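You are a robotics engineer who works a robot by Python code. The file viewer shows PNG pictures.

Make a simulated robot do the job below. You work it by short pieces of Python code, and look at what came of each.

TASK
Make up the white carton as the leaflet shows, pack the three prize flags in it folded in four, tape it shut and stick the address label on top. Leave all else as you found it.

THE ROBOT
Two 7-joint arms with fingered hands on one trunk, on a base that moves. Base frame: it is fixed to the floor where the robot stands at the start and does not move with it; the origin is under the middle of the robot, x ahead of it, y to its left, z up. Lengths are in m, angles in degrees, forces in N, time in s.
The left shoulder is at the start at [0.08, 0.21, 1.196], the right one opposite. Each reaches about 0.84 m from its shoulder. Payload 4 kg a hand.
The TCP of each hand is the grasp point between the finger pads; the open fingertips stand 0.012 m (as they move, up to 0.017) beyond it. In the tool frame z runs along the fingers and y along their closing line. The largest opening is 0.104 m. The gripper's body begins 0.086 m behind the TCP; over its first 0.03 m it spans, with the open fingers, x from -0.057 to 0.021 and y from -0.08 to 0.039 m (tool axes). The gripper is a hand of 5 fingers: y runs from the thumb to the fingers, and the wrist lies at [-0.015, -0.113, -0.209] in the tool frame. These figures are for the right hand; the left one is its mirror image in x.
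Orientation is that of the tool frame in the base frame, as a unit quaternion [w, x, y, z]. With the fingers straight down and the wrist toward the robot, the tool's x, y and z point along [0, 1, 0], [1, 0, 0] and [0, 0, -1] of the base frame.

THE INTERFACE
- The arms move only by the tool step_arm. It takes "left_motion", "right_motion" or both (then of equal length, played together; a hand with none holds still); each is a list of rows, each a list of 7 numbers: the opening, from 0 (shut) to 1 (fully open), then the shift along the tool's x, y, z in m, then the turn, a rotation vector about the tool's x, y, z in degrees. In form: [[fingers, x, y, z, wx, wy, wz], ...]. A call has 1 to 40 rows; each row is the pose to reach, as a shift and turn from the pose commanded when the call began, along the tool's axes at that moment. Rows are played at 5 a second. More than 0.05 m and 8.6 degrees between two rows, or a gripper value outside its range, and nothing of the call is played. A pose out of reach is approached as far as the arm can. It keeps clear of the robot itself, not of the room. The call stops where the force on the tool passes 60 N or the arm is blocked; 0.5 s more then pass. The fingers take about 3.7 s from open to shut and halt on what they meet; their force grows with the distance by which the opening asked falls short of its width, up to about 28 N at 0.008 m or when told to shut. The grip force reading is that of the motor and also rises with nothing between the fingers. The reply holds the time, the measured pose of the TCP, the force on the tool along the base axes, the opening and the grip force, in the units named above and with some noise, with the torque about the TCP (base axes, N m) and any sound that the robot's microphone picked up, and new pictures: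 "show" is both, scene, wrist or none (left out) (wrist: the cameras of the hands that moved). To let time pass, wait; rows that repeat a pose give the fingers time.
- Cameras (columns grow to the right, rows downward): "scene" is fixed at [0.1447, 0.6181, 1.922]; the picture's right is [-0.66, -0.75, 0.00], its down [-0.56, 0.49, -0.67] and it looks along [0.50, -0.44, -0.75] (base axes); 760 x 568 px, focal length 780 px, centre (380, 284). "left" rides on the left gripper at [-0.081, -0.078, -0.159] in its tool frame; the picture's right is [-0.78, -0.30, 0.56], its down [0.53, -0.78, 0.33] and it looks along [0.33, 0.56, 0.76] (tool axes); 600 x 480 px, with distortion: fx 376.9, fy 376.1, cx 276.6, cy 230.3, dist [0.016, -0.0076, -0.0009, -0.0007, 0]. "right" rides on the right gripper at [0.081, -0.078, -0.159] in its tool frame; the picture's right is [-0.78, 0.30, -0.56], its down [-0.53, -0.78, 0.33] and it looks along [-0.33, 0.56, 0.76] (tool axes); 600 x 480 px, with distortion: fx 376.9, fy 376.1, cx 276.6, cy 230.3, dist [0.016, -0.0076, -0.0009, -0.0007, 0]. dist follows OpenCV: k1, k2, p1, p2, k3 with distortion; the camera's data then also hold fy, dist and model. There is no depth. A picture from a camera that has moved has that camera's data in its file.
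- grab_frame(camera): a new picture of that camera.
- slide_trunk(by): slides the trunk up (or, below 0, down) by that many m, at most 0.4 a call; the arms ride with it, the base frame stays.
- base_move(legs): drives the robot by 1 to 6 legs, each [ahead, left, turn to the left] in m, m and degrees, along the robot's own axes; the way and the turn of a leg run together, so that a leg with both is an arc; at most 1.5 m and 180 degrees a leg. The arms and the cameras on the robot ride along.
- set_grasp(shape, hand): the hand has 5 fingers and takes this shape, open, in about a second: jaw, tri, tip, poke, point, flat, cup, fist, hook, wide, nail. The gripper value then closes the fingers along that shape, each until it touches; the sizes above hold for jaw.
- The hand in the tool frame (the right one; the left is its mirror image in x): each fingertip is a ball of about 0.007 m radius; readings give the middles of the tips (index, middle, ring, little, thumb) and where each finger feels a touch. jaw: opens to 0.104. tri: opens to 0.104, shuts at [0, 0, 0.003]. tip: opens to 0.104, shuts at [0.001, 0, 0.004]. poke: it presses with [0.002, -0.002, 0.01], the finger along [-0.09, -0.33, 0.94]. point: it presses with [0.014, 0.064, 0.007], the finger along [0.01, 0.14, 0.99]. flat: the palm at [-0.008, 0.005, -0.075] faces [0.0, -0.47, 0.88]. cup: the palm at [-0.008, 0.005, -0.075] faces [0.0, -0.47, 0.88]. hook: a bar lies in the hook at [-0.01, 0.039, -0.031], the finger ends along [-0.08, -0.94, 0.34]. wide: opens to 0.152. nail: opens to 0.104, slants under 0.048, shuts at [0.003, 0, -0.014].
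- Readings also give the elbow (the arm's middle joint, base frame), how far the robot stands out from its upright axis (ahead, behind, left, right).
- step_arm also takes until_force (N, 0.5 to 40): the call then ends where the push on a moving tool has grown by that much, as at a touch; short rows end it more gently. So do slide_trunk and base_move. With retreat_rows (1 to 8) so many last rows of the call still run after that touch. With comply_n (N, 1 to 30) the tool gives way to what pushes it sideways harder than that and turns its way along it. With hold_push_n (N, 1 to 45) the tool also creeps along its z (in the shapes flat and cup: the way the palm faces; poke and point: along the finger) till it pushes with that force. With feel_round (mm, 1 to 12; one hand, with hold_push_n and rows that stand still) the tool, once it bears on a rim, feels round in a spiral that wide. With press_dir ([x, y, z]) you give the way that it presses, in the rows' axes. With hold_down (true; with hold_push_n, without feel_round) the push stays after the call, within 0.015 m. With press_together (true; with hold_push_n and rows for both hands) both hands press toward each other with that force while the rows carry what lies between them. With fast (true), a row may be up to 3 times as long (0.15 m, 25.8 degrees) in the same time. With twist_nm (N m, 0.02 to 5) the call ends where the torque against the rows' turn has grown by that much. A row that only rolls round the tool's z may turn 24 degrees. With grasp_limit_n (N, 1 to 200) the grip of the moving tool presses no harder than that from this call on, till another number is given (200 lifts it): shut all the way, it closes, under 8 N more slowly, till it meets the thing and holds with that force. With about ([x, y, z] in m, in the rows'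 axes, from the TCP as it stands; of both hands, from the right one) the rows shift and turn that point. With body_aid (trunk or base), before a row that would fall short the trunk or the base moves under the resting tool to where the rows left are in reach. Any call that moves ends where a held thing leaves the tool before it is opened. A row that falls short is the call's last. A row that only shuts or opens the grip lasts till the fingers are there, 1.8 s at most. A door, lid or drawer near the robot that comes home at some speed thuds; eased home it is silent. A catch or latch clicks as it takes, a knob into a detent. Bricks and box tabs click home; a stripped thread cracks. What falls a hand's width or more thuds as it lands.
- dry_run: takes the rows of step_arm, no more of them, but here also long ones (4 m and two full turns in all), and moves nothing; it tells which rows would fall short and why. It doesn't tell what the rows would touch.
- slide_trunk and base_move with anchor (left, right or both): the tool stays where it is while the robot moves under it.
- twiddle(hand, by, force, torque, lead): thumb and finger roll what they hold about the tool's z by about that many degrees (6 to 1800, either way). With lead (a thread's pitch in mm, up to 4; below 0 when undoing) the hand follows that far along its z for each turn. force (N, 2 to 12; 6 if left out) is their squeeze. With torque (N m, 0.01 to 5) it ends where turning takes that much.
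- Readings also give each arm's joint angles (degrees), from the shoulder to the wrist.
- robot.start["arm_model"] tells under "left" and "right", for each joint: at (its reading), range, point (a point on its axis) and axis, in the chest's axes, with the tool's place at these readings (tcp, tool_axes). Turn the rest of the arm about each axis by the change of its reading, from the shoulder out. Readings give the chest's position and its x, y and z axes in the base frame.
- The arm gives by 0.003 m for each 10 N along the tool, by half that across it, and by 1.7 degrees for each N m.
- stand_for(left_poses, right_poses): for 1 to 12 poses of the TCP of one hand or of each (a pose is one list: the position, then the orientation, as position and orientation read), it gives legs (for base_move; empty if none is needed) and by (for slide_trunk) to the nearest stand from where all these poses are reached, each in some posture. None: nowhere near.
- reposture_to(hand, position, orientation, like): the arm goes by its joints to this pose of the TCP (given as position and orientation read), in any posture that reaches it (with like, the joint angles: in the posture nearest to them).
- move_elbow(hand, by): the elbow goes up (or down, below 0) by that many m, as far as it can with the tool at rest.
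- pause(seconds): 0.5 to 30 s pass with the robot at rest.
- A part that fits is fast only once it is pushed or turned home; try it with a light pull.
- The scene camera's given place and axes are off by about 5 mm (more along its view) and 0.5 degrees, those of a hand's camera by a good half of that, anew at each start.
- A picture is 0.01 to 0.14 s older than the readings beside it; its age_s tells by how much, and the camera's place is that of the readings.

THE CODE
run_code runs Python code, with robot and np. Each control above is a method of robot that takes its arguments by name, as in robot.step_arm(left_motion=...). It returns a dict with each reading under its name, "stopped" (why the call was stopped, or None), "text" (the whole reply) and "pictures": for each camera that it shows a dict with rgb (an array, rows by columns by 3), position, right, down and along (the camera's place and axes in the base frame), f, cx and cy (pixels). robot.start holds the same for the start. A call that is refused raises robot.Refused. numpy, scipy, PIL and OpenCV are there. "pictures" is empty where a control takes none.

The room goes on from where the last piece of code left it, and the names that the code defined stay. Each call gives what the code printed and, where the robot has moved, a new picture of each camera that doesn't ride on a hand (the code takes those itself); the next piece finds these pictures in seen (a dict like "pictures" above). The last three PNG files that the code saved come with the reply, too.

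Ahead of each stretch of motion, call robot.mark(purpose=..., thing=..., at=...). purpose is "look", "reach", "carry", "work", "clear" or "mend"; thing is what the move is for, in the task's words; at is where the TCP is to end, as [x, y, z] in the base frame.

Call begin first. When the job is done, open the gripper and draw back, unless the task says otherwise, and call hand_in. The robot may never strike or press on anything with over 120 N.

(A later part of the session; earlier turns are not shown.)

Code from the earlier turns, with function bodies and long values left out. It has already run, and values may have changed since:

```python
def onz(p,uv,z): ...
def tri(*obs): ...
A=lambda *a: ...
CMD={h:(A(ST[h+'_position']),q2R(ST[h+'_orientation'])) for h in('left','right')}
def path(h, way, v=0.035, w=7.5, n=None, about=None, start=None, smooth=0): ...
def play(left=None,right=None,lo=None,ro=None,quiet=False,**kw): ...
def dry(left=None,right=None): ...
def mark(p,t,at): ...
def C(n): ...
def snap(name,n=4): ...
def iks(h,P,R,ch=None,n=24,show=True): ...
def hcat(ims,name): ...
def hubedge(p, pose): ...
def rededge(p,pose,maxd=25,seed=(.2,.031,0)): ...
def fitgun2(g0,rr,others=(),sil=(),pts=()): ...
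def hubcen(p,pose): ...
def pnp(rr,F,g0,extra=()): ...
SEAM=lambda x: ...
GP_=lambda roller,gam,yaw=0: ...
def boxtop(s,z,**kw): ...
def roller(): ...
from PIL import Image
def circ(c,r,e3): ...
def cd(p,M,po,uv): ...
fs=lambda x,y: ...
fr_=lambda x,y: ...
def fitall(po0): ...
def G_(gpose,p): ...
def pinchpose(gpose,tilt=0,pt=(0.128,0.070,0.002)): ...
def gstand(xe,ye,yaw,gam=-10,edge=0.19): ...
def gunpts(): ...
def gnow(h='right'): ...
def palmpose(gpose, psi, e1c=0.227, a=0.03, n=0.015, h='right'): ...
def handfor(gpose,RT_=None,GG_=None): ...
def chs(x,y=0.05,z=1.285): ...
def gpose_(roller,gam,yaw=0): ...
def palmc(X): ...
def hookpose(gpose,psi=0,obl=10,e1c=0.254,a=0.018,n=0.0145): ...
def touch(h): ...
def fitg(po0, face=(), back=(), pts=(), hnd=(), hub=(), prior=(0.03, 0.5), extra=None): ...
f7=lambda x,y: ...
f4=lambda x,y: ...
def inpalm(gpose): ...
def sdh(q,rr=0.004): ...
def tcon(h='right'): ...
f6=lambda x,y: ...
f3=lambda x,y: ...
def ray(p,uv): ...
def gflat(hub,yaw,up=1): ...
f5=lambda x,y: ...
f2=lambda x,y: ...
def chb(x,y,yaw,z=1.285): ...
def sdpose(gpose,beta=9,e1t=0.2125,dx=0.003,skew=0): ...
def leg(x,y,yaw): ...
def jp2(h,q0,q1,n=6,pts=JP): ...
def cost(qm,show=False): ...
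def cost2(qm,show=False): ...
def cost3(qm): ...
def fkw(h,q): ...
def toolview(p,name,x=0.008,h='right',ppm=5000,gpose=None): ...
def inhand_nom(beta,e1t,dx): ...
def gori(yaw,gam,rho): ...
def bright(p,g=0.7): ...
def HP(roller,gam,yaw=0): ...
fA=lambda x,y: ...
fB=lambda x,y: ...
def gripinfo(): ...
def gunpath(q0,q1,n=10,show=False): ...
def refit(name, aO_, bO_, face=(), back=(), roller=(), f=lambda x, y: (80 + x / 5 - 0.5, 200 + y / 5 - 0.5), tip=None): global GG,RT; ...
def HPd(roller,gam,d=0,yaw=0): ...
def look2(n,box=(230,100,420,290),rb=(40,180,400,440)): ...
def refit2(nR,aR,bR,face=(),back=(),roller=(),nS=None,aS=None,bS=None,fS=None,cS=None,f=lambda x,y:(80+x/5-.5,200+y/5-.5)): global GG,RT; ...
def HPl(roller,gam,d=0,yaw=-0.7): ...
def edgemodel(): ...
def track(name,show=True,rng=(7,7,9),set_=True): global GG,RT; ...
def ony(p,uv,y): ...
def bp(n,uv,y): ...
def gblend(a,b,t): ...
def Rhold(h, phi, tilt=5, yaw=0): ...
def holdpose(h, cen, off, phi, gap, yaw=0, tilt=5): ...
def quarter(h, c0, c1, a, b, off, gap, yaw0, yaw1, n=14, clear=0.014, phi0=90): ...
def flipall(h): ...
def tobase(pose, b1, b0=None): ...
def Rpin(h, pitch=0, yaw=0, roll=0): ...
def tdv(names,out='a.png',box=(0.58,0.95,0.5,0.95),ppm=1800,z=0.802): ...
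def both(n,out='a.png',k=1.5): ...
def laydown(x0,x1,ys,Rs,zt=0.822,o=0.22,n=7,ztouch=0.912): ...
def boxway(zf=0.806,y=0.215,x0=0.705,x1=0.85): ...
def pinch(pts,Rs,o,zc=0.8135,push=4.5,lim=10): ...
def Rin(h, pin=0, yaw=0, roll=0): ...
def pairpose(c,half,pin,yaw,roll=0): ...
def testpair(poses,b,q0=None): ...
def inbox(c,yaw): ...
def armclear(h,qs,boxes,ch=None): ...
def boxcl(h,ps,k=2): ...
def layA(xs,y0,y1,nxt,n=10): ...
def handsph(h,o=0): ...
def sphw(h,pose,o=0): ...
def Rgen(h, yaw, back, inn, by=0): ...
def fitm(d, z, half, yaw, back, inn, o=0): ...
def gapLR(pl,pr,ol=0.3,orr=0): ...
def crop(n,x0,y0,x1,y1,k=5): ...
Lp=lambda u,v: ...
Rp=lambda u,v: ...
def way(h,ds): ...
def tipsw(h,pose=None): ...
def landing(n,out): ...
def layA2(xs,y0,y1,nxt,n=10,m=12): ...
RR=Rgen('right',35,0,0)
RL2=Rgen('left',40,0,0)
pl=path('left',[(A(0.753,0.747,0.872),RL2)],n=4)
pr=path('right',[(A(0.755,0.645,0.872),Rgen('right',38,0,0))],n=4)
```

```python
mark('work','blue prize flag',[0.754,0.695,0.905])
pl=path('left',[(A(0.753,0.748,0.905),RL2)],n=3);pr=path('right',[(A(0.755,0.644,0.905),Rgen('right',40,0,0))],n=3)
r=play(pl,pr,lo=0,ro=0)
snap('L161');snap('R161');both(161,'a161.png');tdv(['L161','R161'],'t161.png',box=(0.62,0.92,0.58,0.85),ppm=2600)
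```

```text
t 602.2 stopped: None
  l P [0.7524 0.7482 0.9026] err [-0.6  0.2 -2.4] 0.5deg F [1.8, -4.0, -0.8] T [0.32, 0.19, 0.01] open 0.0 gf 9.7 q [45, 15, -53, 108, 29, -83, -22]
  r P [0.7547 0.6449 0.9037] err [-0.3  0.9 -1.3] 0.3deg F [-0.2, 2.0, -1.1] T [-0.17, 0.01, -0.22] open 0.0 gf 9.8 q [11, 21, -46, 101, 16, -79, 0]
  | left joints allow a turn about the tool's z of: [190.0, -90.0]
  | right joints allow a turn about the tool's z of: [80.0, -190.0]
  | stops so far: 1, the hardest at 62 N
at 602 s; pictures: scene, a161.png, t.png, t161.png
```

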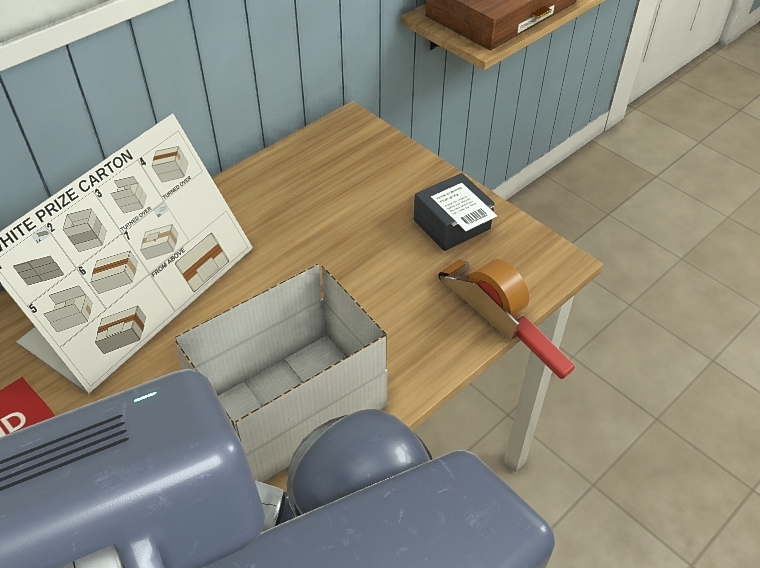

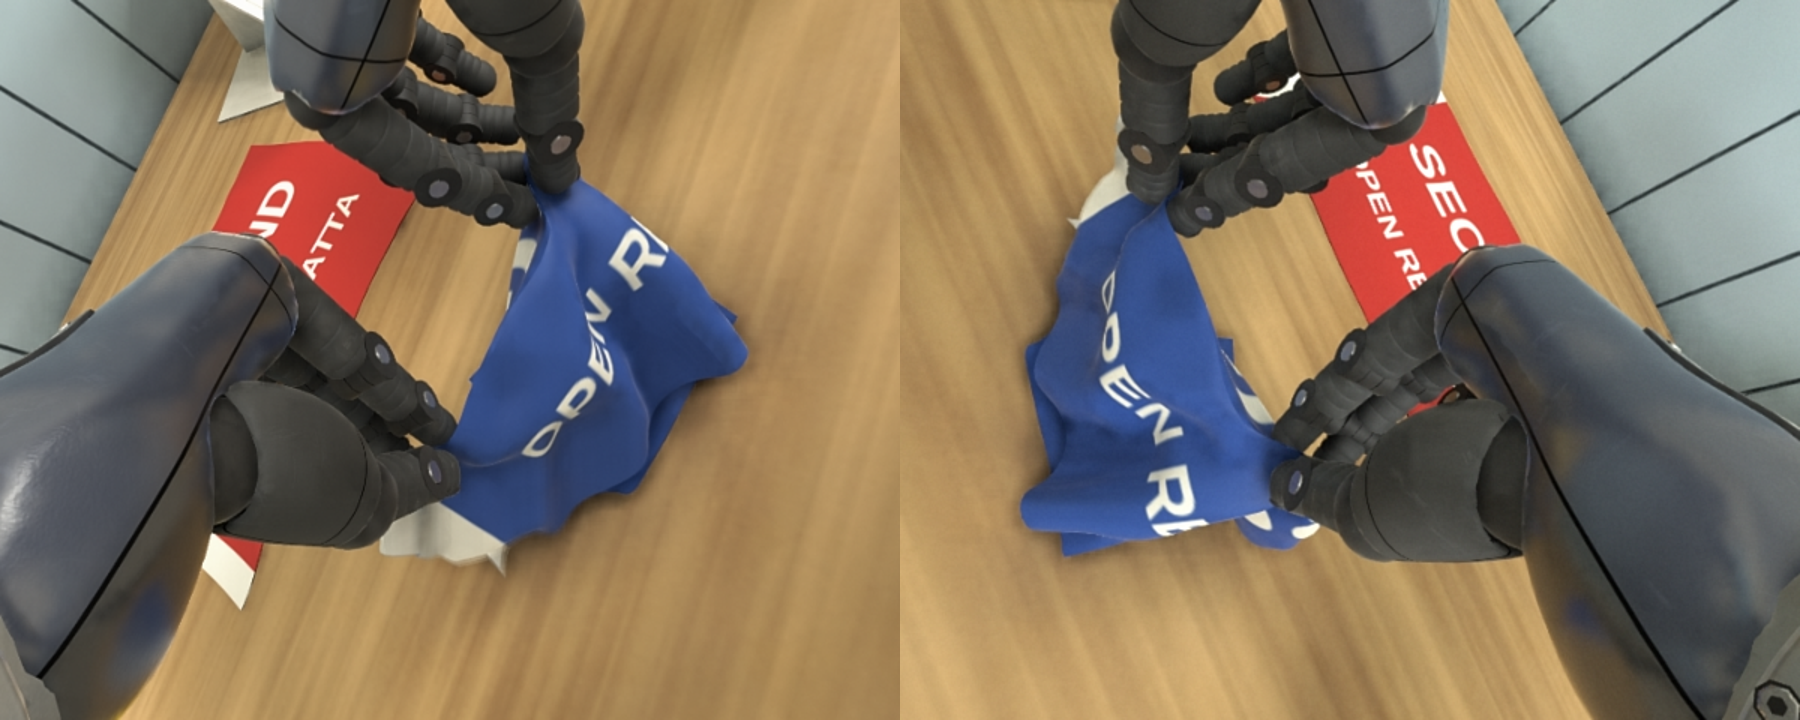

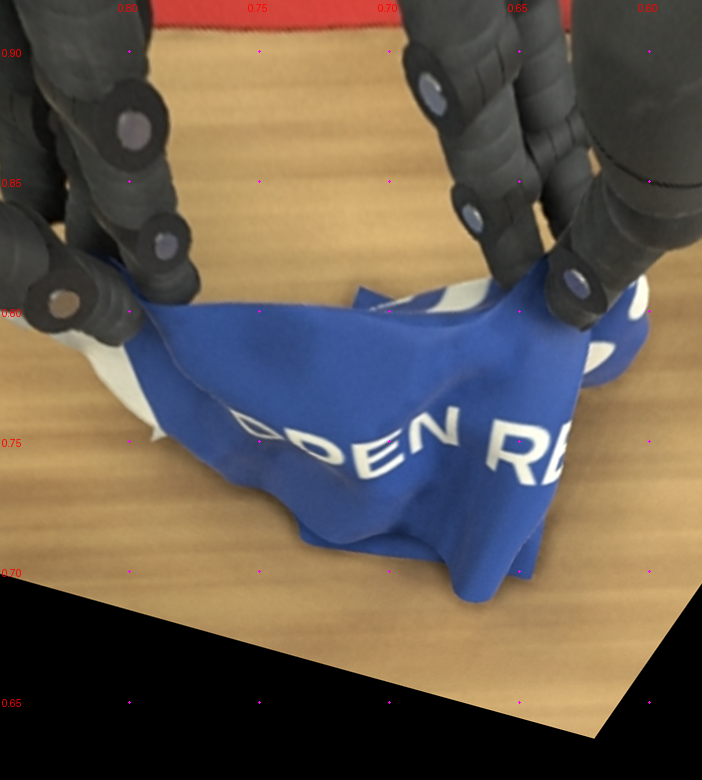

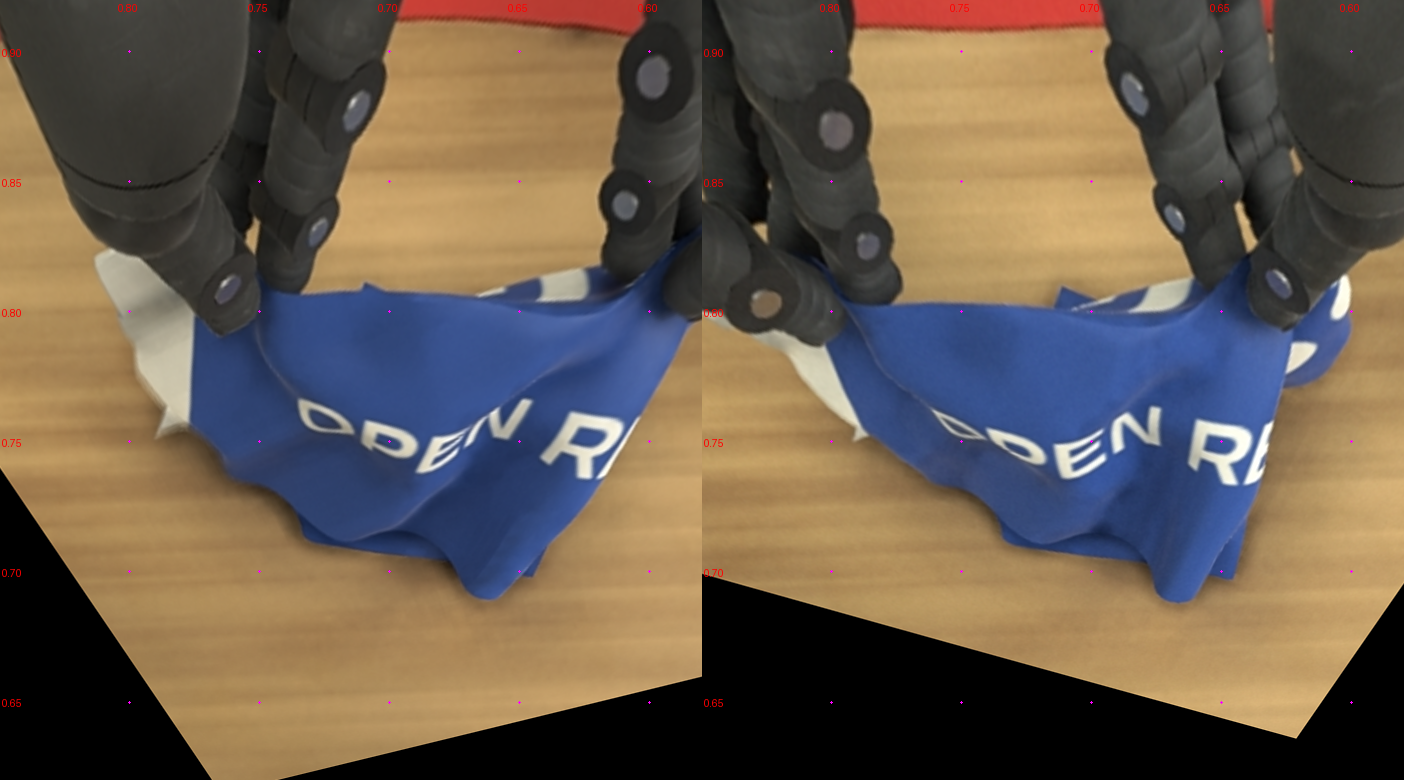

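```python
mark('mend','blue prize flag',[0.754,0.70,0.826])
RR2=Rgen('right',40,0,0)
al=path('left',[(A(0.753,0.765,0.875),RL2),(A(0.753,0.81,0.826),RL2)],n=5,smooth=0.4)
ar=path('right',[(A(0.755,0.661,0.875),RR2),(A(0.755,0.706,0.826),RR2)],n=5,smooth=0.4)
bl=path('left',[(A(0.753,0.81,0.865),RL2),(A(0.81,0.79,0.92),Rgen('left',70,0,0))],start=al[-1],n=6,smooth=0.5)
br=path('right',[(A(0.755,0.706,0.865),RR2),(A(0.70,0.63,0.92),Rgen('right',70,0,0))],start=ar[-1],n=6,smooth=0.5)
PL=al+[al[-1]]+bl;PR=ar+[ar[-1]]+br;oo=[0]*5+[0.25]*7
print([gapLR(a,b,0.25,0.25) for a,b in zip(PL,PR)]);dry(PL,PR)
r=play(PL,PR,lo=oo,ro=oo)
snap('L162');snap('R162');both(162,'a162.png');tdv(['L162','R162'],'t162.png',box=(0.62,0.92,0.56,0.88),ppm=2400)
```

```text
[np.float64(0.022), np.float64(0.022), np.float64(0.022), np.float64(0.022), np.float64(0.022), np.float64(0.022), np.float64(0.022), np.float64(0.03), np.float64(0.049), np.float64(0.069), np.float64(0.087), np.float64(0.102)]
every row is in reach
left fingertips at the last pose, as now bent (base frame): [[0.806, 0.785, 0.912], [0.821, 0.793, 0.913], [0.835, 0.8, 0.917], [0.851, 0.804, 0.929], [0.806, 0.799, 0.913]]
right fingertips at the last pose, as now bent (base frame): [[0.695, 0.638, 0.913], [0.711, 0.631, 0.913], [0.726, 0.621, 0.918], [0.74, 0.617, 0.93], [0.696, 0.622, 0.914]]
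t 606.0 stopped: None
  l P [0.8103 0.7903 0.9168] err [ 0.3  0.3 -3.2] 0.6deg F [0.1, -2.3, 0.9] T [0.56, -0.02, -0.08] open 0.027 gf 0.0 q [40, 39, -47, 84, 60, -89, -53]
  r P [0.6998 0.6303 0.9189] err [-0.2  0.3 -1.1] 0.1deg F [0.2, 0.8, -0.6] T [-0.16, 0.06, -0.1] open 0.0273 gf 0.1 q [21, 20, -48, 107, 38, -88, -30]
  | left joints allow a turn about the tool's z of: [130.0, -130.0]
  | right joints allow a turn about the tool's z of: [100.0, -180.0]
  | stops so far: 1, the hardest at 62 N
at 606 s; pictures: scene, a162.png, t.png, t162.png
```

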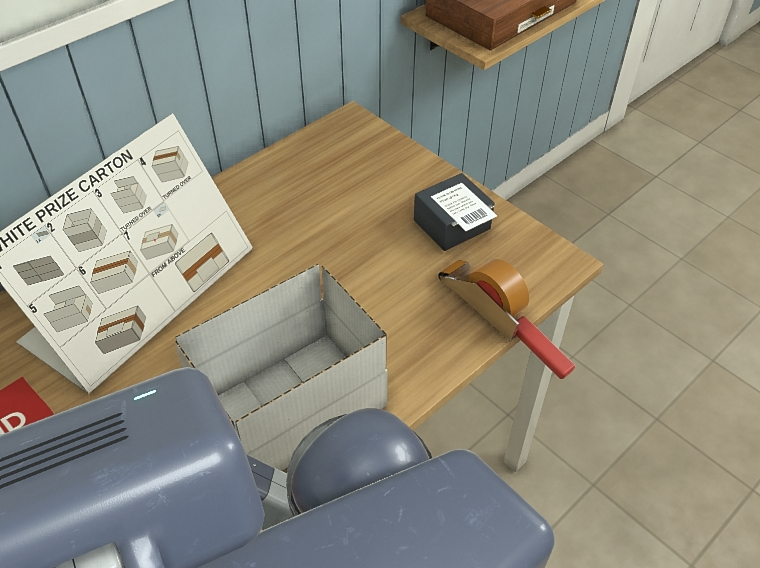

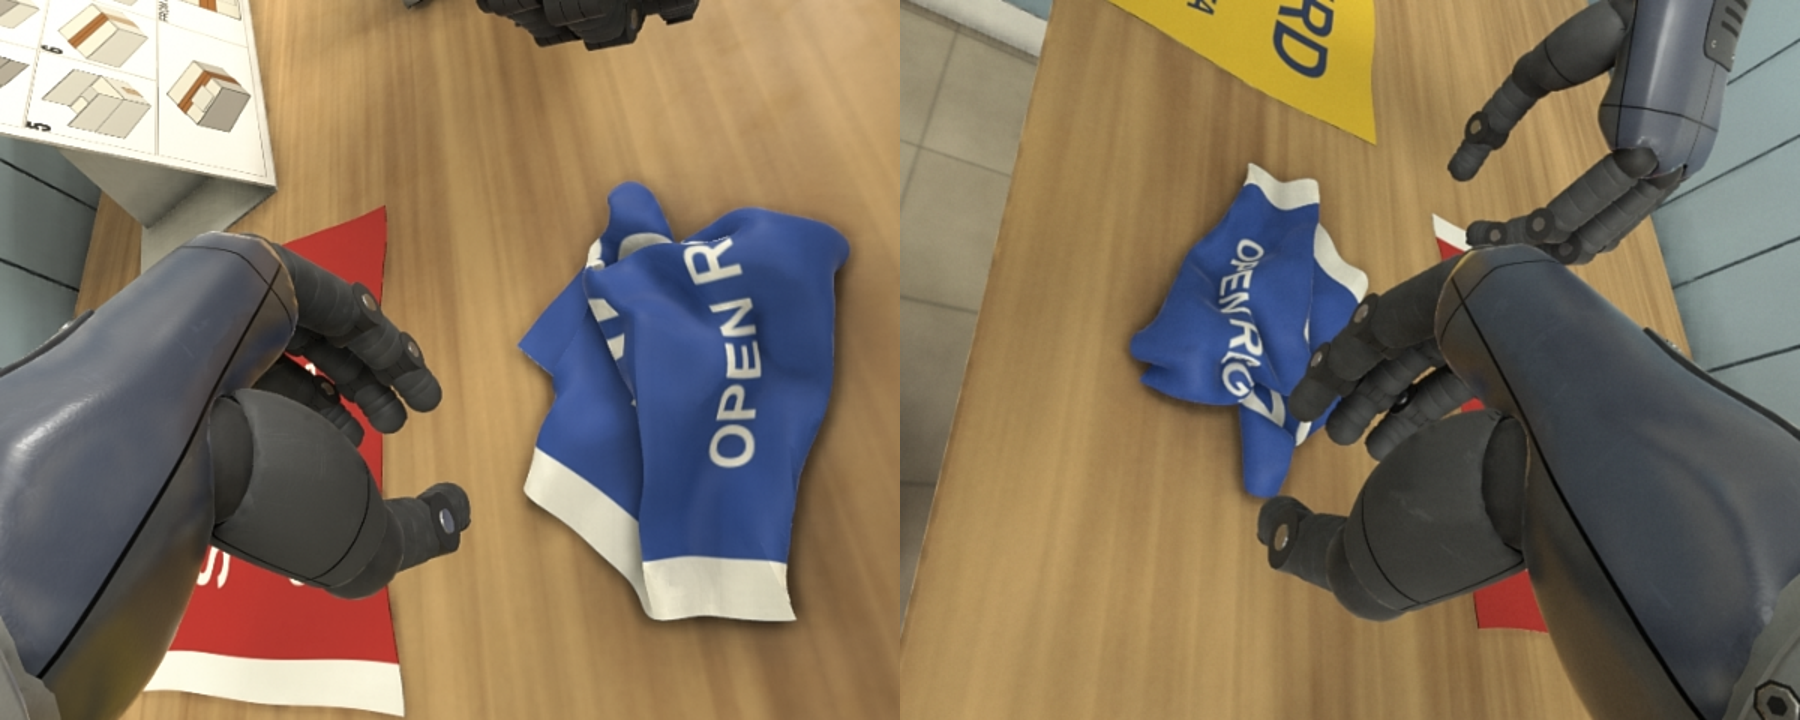

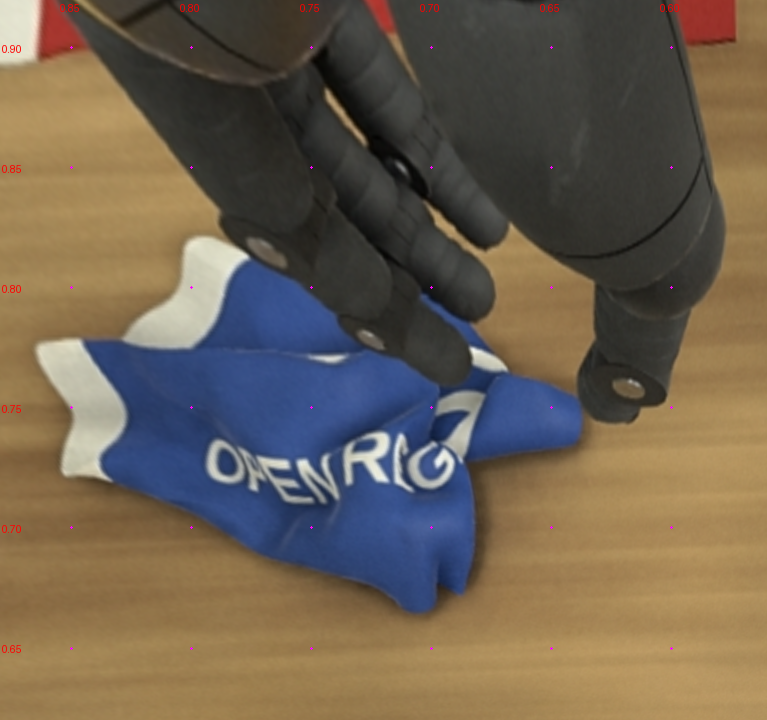

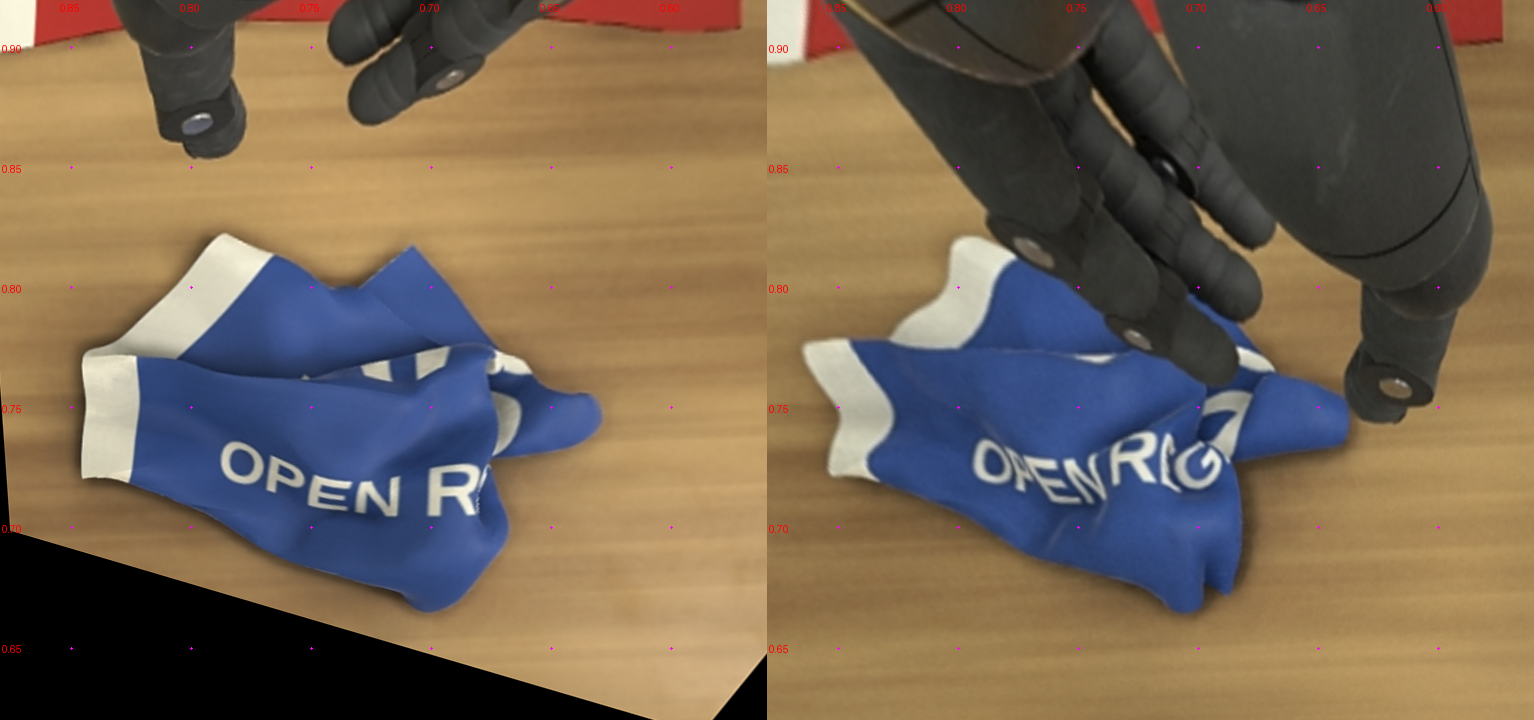

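```python
hcat([crop('L162',330,105,580,260,4),crop('R162',140,190,320,345,4)],'z162.png')
print(tri((C('L162'),(628/1.5,183/1.5)),(C('R162'),((1265-900)/1.5,497/1.5))))
print(tri((C('L162'),(848/1.5,245/1.5)),(C('R162'),((1131-900)/1.5,350/1.5))))
```

```text
(array([0.7434, 0.6364, 0.8092]), [0.0002, 0.0002])
(array([0.6656, 0.7026, 0.8023]), [0.0004, 0.0004])
at 606 s; pictures: z162.png
```

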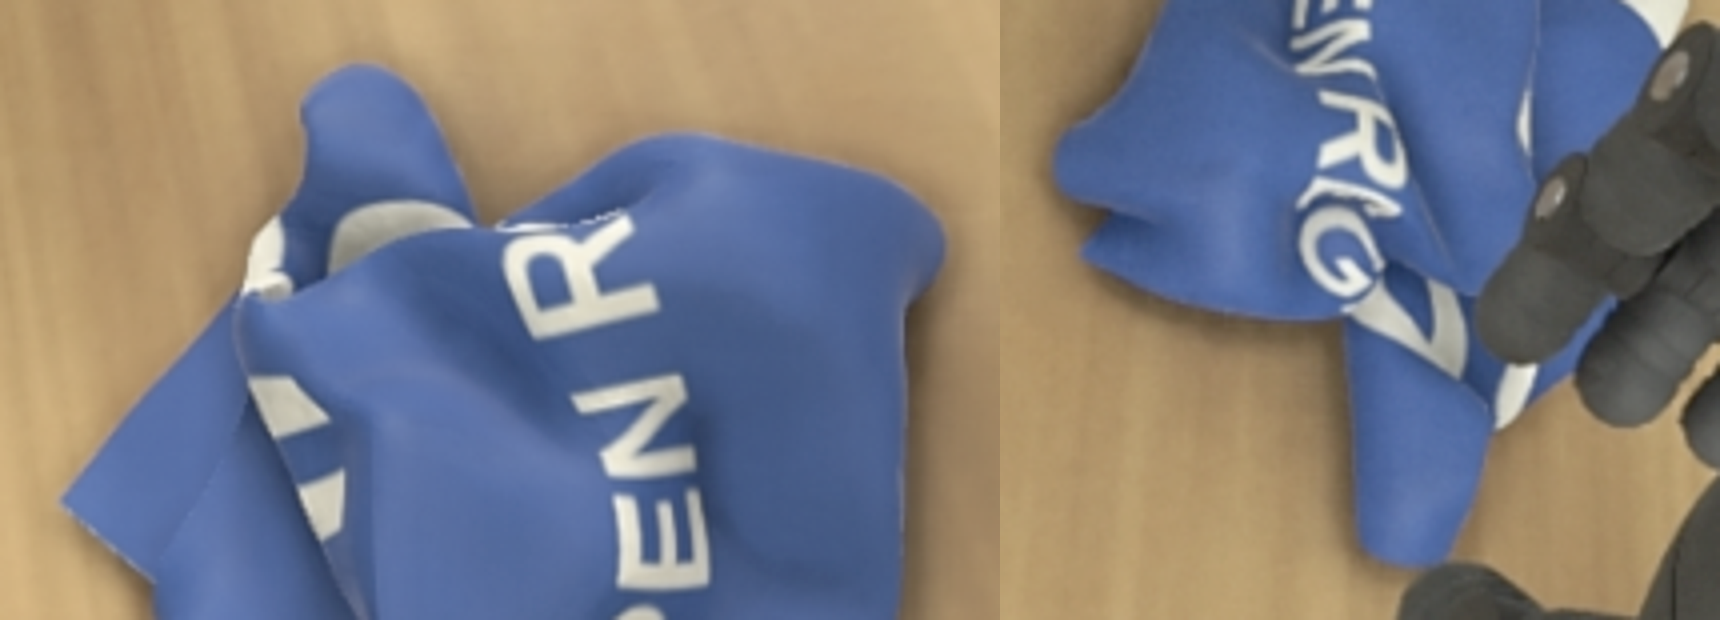

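```python
T2=lambda n,l,r:tri((C('L%d'%n),(l[0]/1.5,l[1]/1.5)),(C('R%d'%n),((r[0]-900)/1.5,r[1]/1.5)))
for nm,l,r in (('near corner',(797,620),(1249,163)),('near inner',(787,563),(1244,185)),('ridge',(650,615),(1317,182)),('ridge inner',(643,562),(1318,203)),('far corner',(525,492),(1366,278)),('far inner',(537,447),(1358,305)),('O',(735,447),(1248,250))):
    print(nm,T2(162,l,r))
for yw in (20,35,50):
    print(yw,gapLR((A(0.85,0.7,1.1),Rgen('left',yw,0,0)),(A(0.67,0.7,1.1),Rgen('right',yw,0,0)),0,0))
    iks('right',A(0.745,0.818,0.8135),Rgen('right',yw,0,0),n=8)
```

```text
near corner (array([0.7197, 0.8461, 0.8093]), [0.0005, 0.0005])
near inner (array([0.7178, 0.8271, 0.8093]), [0.0007, 0.0007])
ridge (array([0.7664, 0.8443, 0.821 ]), [0.0017, 0.0017])
ridge inner (array([0.7653, 0.825 , 0.8236]), [0.0013, 0.0013])
far corner (array([0.8156, 0.791 , 0.8115]), [0.0025, 0.0025])
far inner (array([0.8089, 0.7693, 0.8091]), [0.0015, 0.0015])
O (array([0.7248, 0.7818, 0.8077]), [0.0008, 0.0008])
20 0.051
r [-30.  34. -41.  65.  -6. -67.  52.] elbow [0.53 0.49 0.99] margin 48
r [-42.  30. -19.  65. -15. -66.  44.] elbow [0.49 0.51 0.98] margin 49
r [-58.  30.   7.  65. -24. -63.  36.] elbow [0.46 0.53 0.98] margin 49
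r [ 89. -60. -84.  65. -64. -36.   0.] elbow [0.37 0.68 1.1 ] margin 6
r [ 90. -66. -75.  66. 113.  30. 172.] elbow [0.37 0.7  1.13] margin 0
r [-85.  76. 121.  65.  98.  19. 170.] elbow [0.4  0.72 1.19] margin 2
35 0.04
r [-18.  37. -56.  67.   8. -60.  39.] elbow [0.56 0.46 1.  ] margin 55
r [-38.  29. -19.  67.  -5. -60.  23.] elbow [0.49 0.49 0.98] margin 55
r [-50.  28.   1.  67. -10. -59.  17.] elbow [0.47 0.52 0.98] margin 56
r [ 91. -54. -91.  67. 139.  43. 155.] elbow [0.37 0.67 1.07] margin 12
r [ 92. -64. -77.  67. -47. -37. -36.] elbow [0.38 0.69 1.12] margin 2
r [-88.  64. 103.  67. 133.  36. 144.] elbow [0.38 0.7  1.12] margin 19
50 0.043
r [-22.  32. -39.  67.  14. -56.   9.] elbow [0.53 0.47 0.99] margin 59
r [-43.  28.  -3.  67.   4. -58.  -4.] elbow [0.48 0.51 0.98] margin 57
r [ 96. -54. -92.  67. 152.  50. 132.] elbow [0.39 0.67 1.07] margin 11
r [-84.  54.  88.  67. 152.  50. 132.] elbow [0.39 0.67 1.07] margin 12
at 606 s; pictures: none, as the robot has not moved
```

```python
mark('mend','blue prize flag',[0.733,0.833,0.8135])
RR=Rgen('right',80,0,0)
pr=path('right',[(A(0.725,0.80,0.88),RR),(A(0.733,0.833,0.842),RR)],smooth=0.5)
pl=path('left',[(A(0.87,0.87,0.94),Rgen('left',45,0,0))],n=len(pr))
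print([gapLR(a,b,0.25,0.3) for a,b in zip(pl,pr)]);dry(pl,pr)
r=play(pl,pr,lo=0.3,ro=0.3)
snap('L163');snap('R163');landing(163,'a163.png')
```

```text
[np.float64(0.085), np.float64(0.074), np.float64(0.069), np.float64(0.068), np.float64(0.065), np.float64(0.057), np.float64(0.059)]
every row is in reach
left fingertips at the last pose, as now bent (base frame): [[0.88, 0.852, 0.933], [0.892, 0.864, 0.933], [0.905, 0.875, 0.937], [0.915, 0.884, 0.949], [0.855, 0.885, 0.935]]
right fingertips at the last pose, as now bent (base frame): [[0.73, 0.854, 0.836], [0.747, 0.851, 0.836], [0.763, 0.849, 0.84], [0.779, 0.847, 0.852], [0.729, 0.812, 0.837]]
t 608.0 stopped: None
  l P [0.8702 0.8705 0.937 ] err [ 0.2  0.5 -3. ] 0.2deg F [-0.2, -2.3, -0.4] T [0.37, -0.11, 0.11] open 0.0316 gf 0.1 q [42, 43, -41, 78, 53, -83, -39]
  r P [0.7328 0.8335 0.8403] err [-0.2  0.5 -1.7] 0.5deg F [-0.5, -1.0, 0.9] T [-0.16, -0.06, 0.03] open 0.0316 gf 0.0 q [-16, 42, -48, 62, 44, -59, -25]
  | left joints allow a turn about the tool's z of: [100.0, -140.0]
  | right joints allow a turn about the tool's z of: [120.0, -60.0]
  | stops so far: 1, the hardest at 62 N
at 608 s; pictures: scene, a163.png
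```

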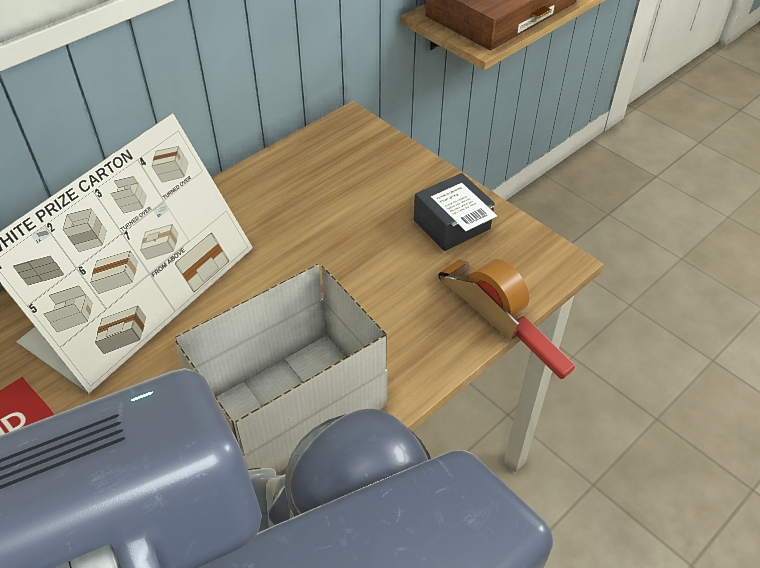

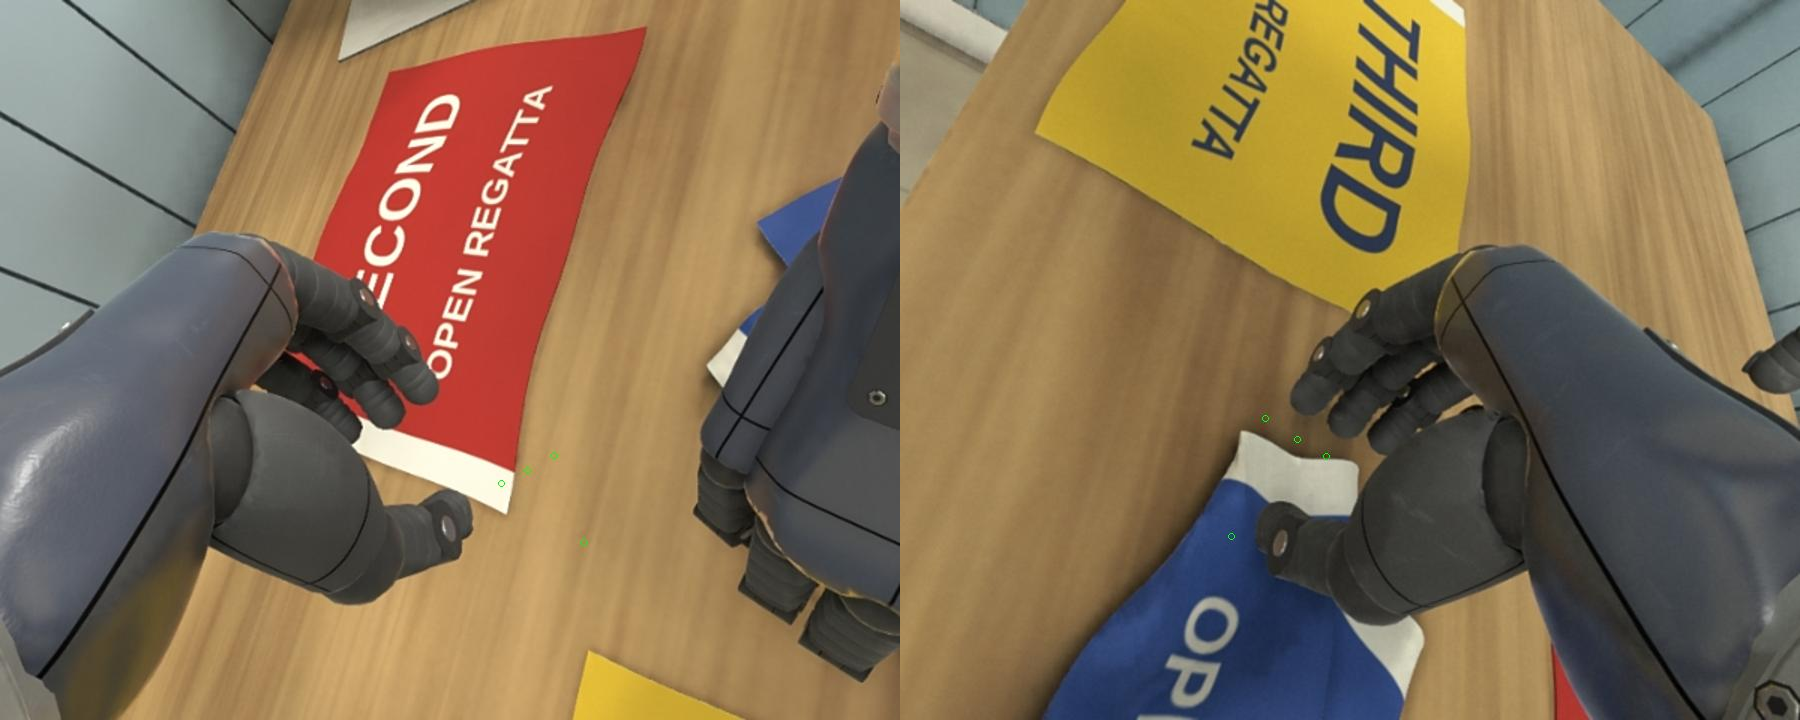

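```python
r=pinch({'right':(0.733,0.833)},{'right':RR},0.3)
snap('R164')
mark('mend','blue prize flag',[0.665,0.83,0.85])
pr=path('right',[(A(0.725,0.833,0.842),RR),(A(0.665,0.825,0.85),RR)],v=0.022,smooth=0.4)
r=play(None,pr,ro=0)
snap('L165');snap('R165');hcat([Image.fromarray(C(n)['rgb']) for n in('R164','L165','R165')],'a165.png')
```

```text
t 611.6 stopped: None
  r P [0.7334 0.8336 0.8134] err [ 0.4  0.6 -0.1] 0.5deg F [0.1, -0.6, 4.1] T [-0.11, 0.1, -0.07] open 0.0 gf 10.1 q [-16, 41, -50, 58, 46, -54, -27]
  | left_mean force: [-0.25, -2.12, -0.45]
  | right_mean force: [-0.22, -1.39, 4.71]
  | right joints allow a turn about the tool's z of: [130.0, -50.0]
  | stops so far: 1, the hardest at 62 N
right [[0.0059, 0.0036, 0.0046], [-0.0119, 0.006, 0.0045], [-0.0271, -0.0012, 0.0], [-0.0431, 0.0022, -0.0127], [-0.001, -0.0105, 0.0042]]
t 613.0 stopped: None
  r P [0.6644 0.8244 0.8489] err [-0.6 -0.6 -1.1] 0.4deg F [2.1, -0.3, 0.3] T [0.09, 0.19, 0.07] open 0.0 gf 10.0 q [-12, 33, -52, 78, 36, -63, -16]
  | right joints allow a turn about the tool's z of: [120.0, -90.0]
  | stops so far: 1, the hardest at 62 N
at 613 s; pictures: scene, a165.png
```

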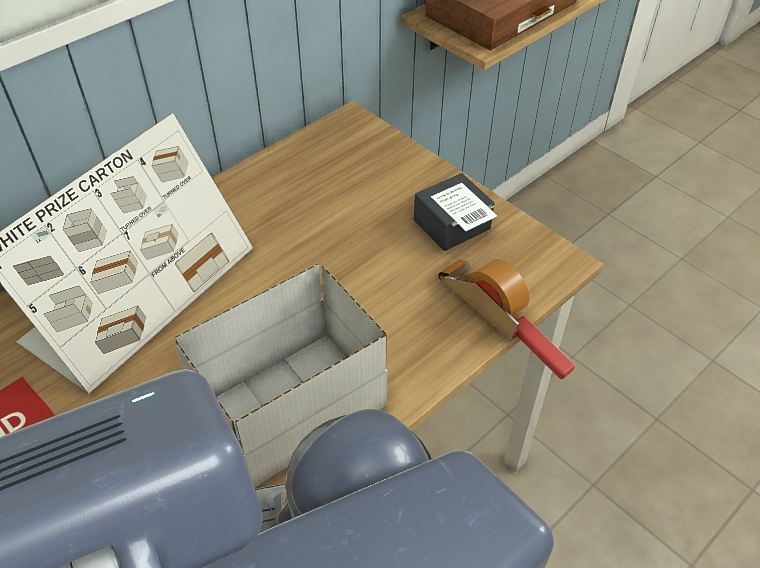

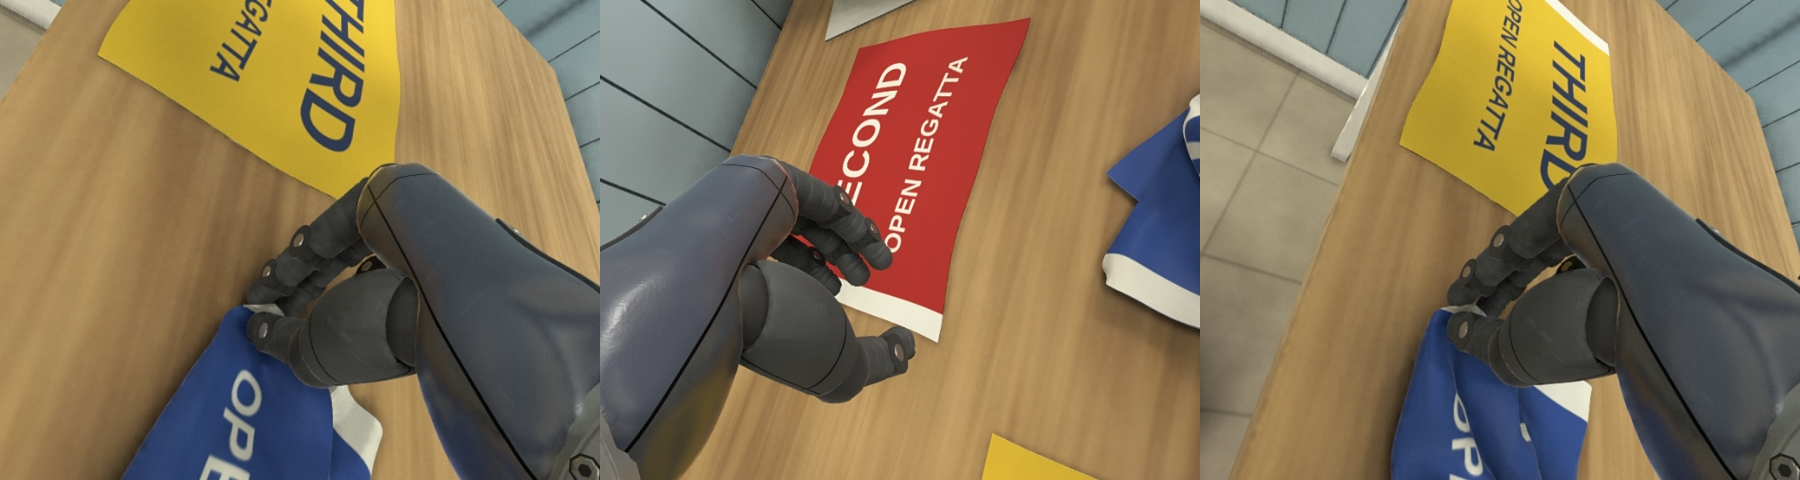

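```python
tdv(['L165','R165'],'t165.png',box=(0.64,0.90,0.64,0.90),ppm=3000)
hcat([crop('L165',470,100,600,360,4),crop('R165',200,340,430,480,4)],'z165.png')
```

```text
at 613 s; pictures: t.png, t165.png, z165.png
```

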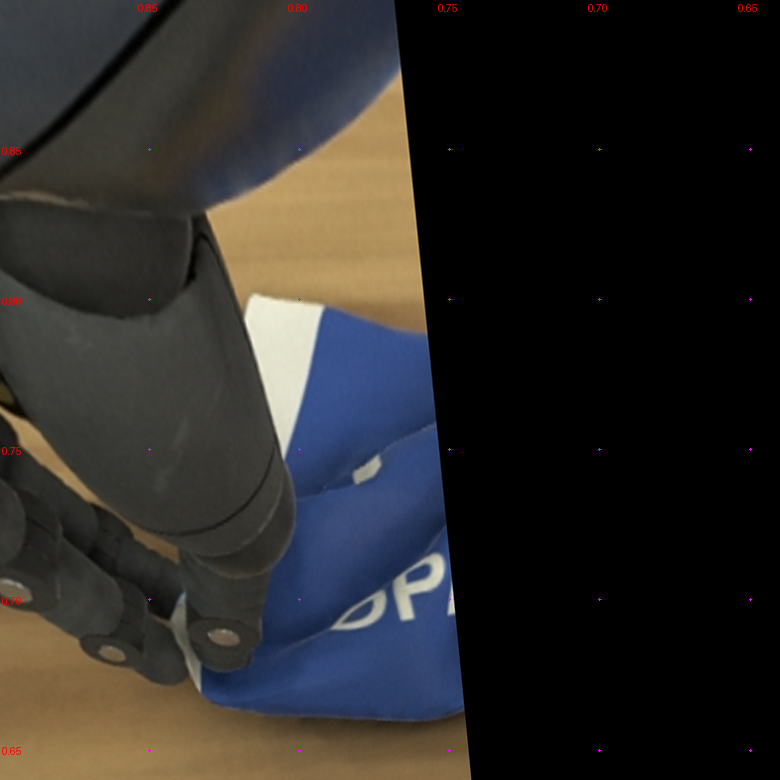

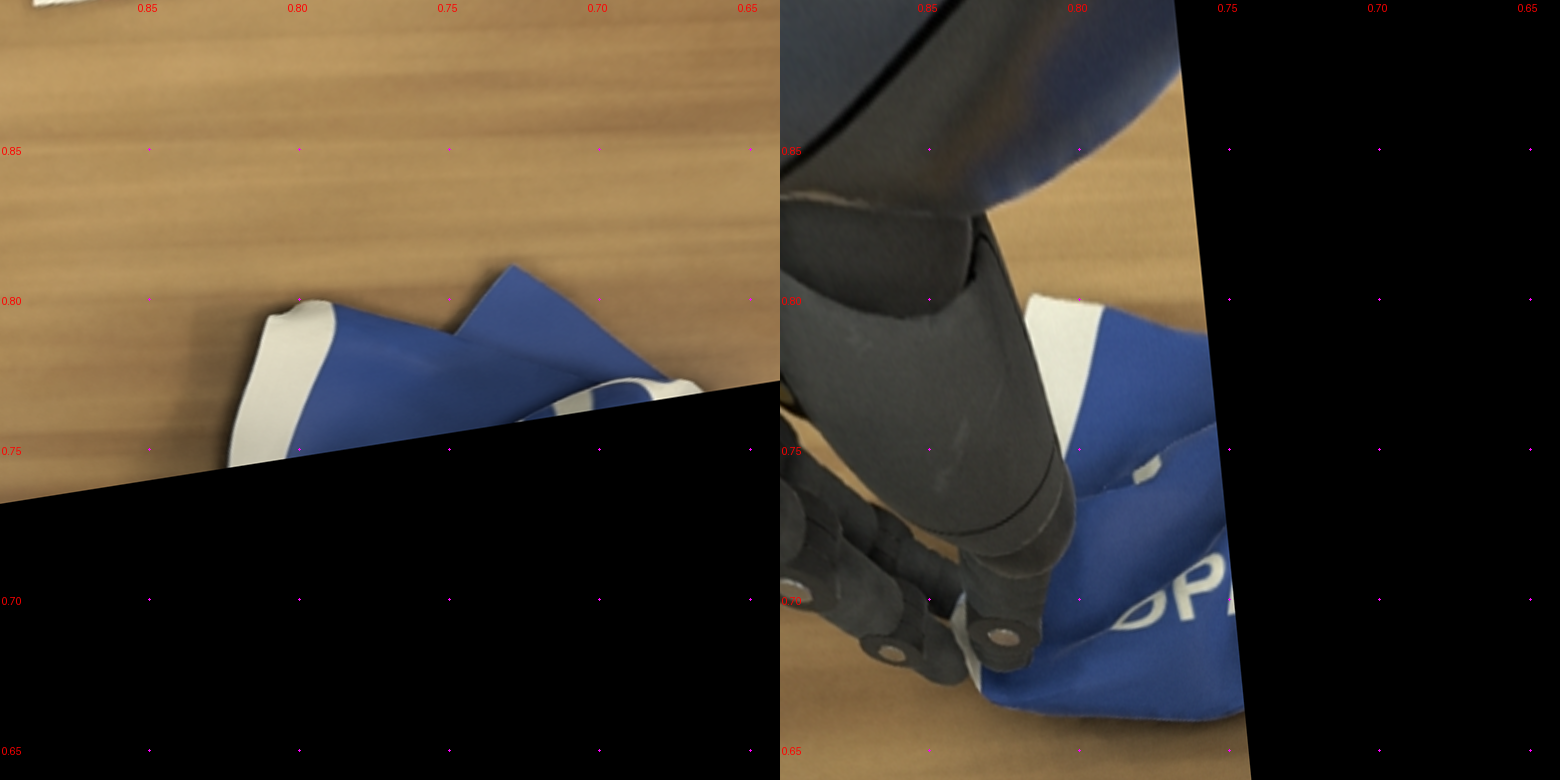

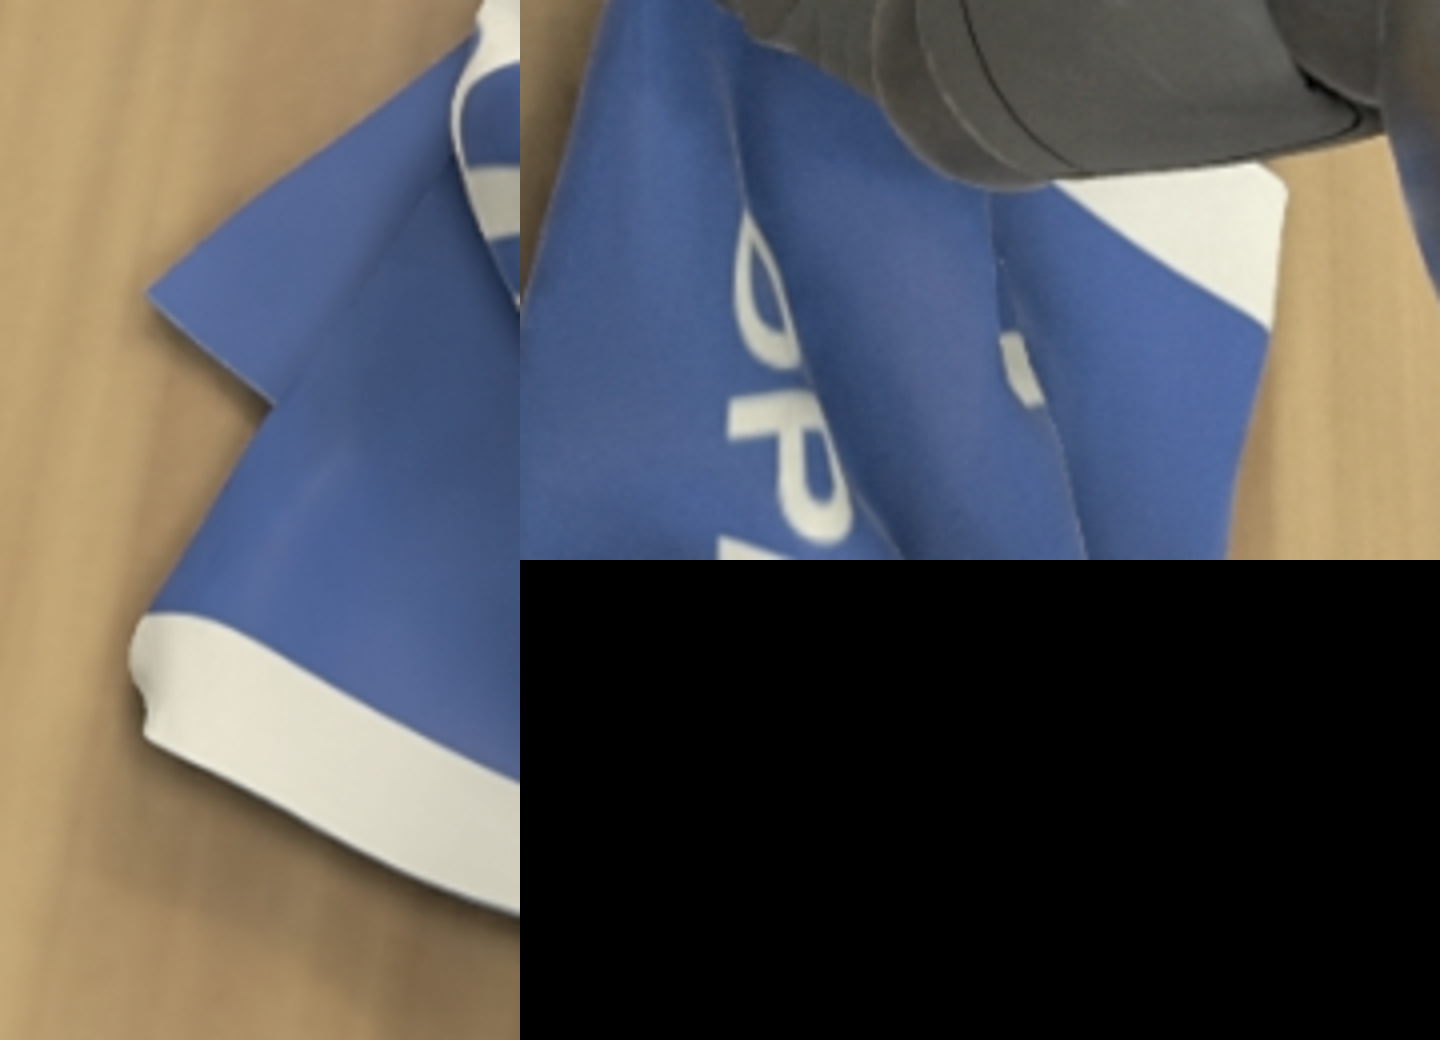

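```python
for yw in (20,35,50,65,80,90):
    print(yw,[gapLR((A(0.785,0.783,z),Rgen('left',yw,0,0)),rp,0.33,0) for z in (0.8135,0.85) for rp in (CMD['right'],(A(0.65,0.80,0.85),Rgen('right',80,0,0)),(A(0.65,0.78,0.85),Rgen('right',60,0,0)))])
```

```text
20 [np.float64(-0.026), np.float64(-0.031), np.float64(-0.023), np.float64(-0.04), np.float64(-0.026), np.float64(-0.002)]
35 [np.float64(-0.048), np.float64(-0.036), np.float64(-0.018), np.float64(-0.039), np.float64(-0.018), np.float64(0.004)]
50 [np.float64(-0.035), np.float64(-0.016), np.float64(-0.002), np.float64(-0.016), np.float64(0.005), np.float64(0.025)]
65 [np.float64(-0.014), np.float64(0.001), np.float64(0.018), np.float64(0.007), np.float64(0.031), np.float64(0.044)]
80 [np.float64(0.003), np.float64(0.023), np.float64(0.038), np.float64(0.031), np.float64(0.045), np.float64(0.045)]
90 [np.float64(0.015), np.float64(0.034), np.float64(0.044), np.float64(0.039), np.float64(0.052), np.float64(0.044)]
at 613 s; pictures: none, as the robot has not moved
```

```python
mark('mend','blue prize flag',[0.781,0.784,0.8135])
RL=Rin('left')
pl=path('left',[(A(0.81,0.80,0.885),RL),(A(0.783,0.784,0.84),RL)],smooth=0.5)
print([gapLR(a,CMD['right'],0.33,0) for a in pl]);dry(pl)
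r=play(pl,lo=0.33)
snap('L166');snap('R166');landing(166,'a166.png')
```

```text
[np.float64(0.106), np.float64(0.097), np.float64(0.088), np.float64(0.079), np.float64(0.072), np.float64(0.065), np.float64(0.052), np.float64(0.035)]
every row is in reach
left fingertips at the last pose, as now bent (base frame): [[0.777, 0.762, 0.833], [0.794, 0.763, 0.833], [0.811, 0.762, 0.837], [0.826, 0.76, 0.849], [0.783, 0.808, 0.835]]
t 615.4 stopped: None
  l P [0.7828 0.7853 0.8373] err [-0.2  1.3 -2.7] 0.3deg F [0.9, -2.7, 1.2] T [0.51, 0.05, -0.06] open 0.0351 gf 0.2 q [39, 35, -51, 73, 63, -89, -78]
  | left joints allow a turn about the tool's z of: [120.0, -70.0]
  | stops so far: 1, the hardest at 62 N
at 615 s; pictures: scene, a166.png
```

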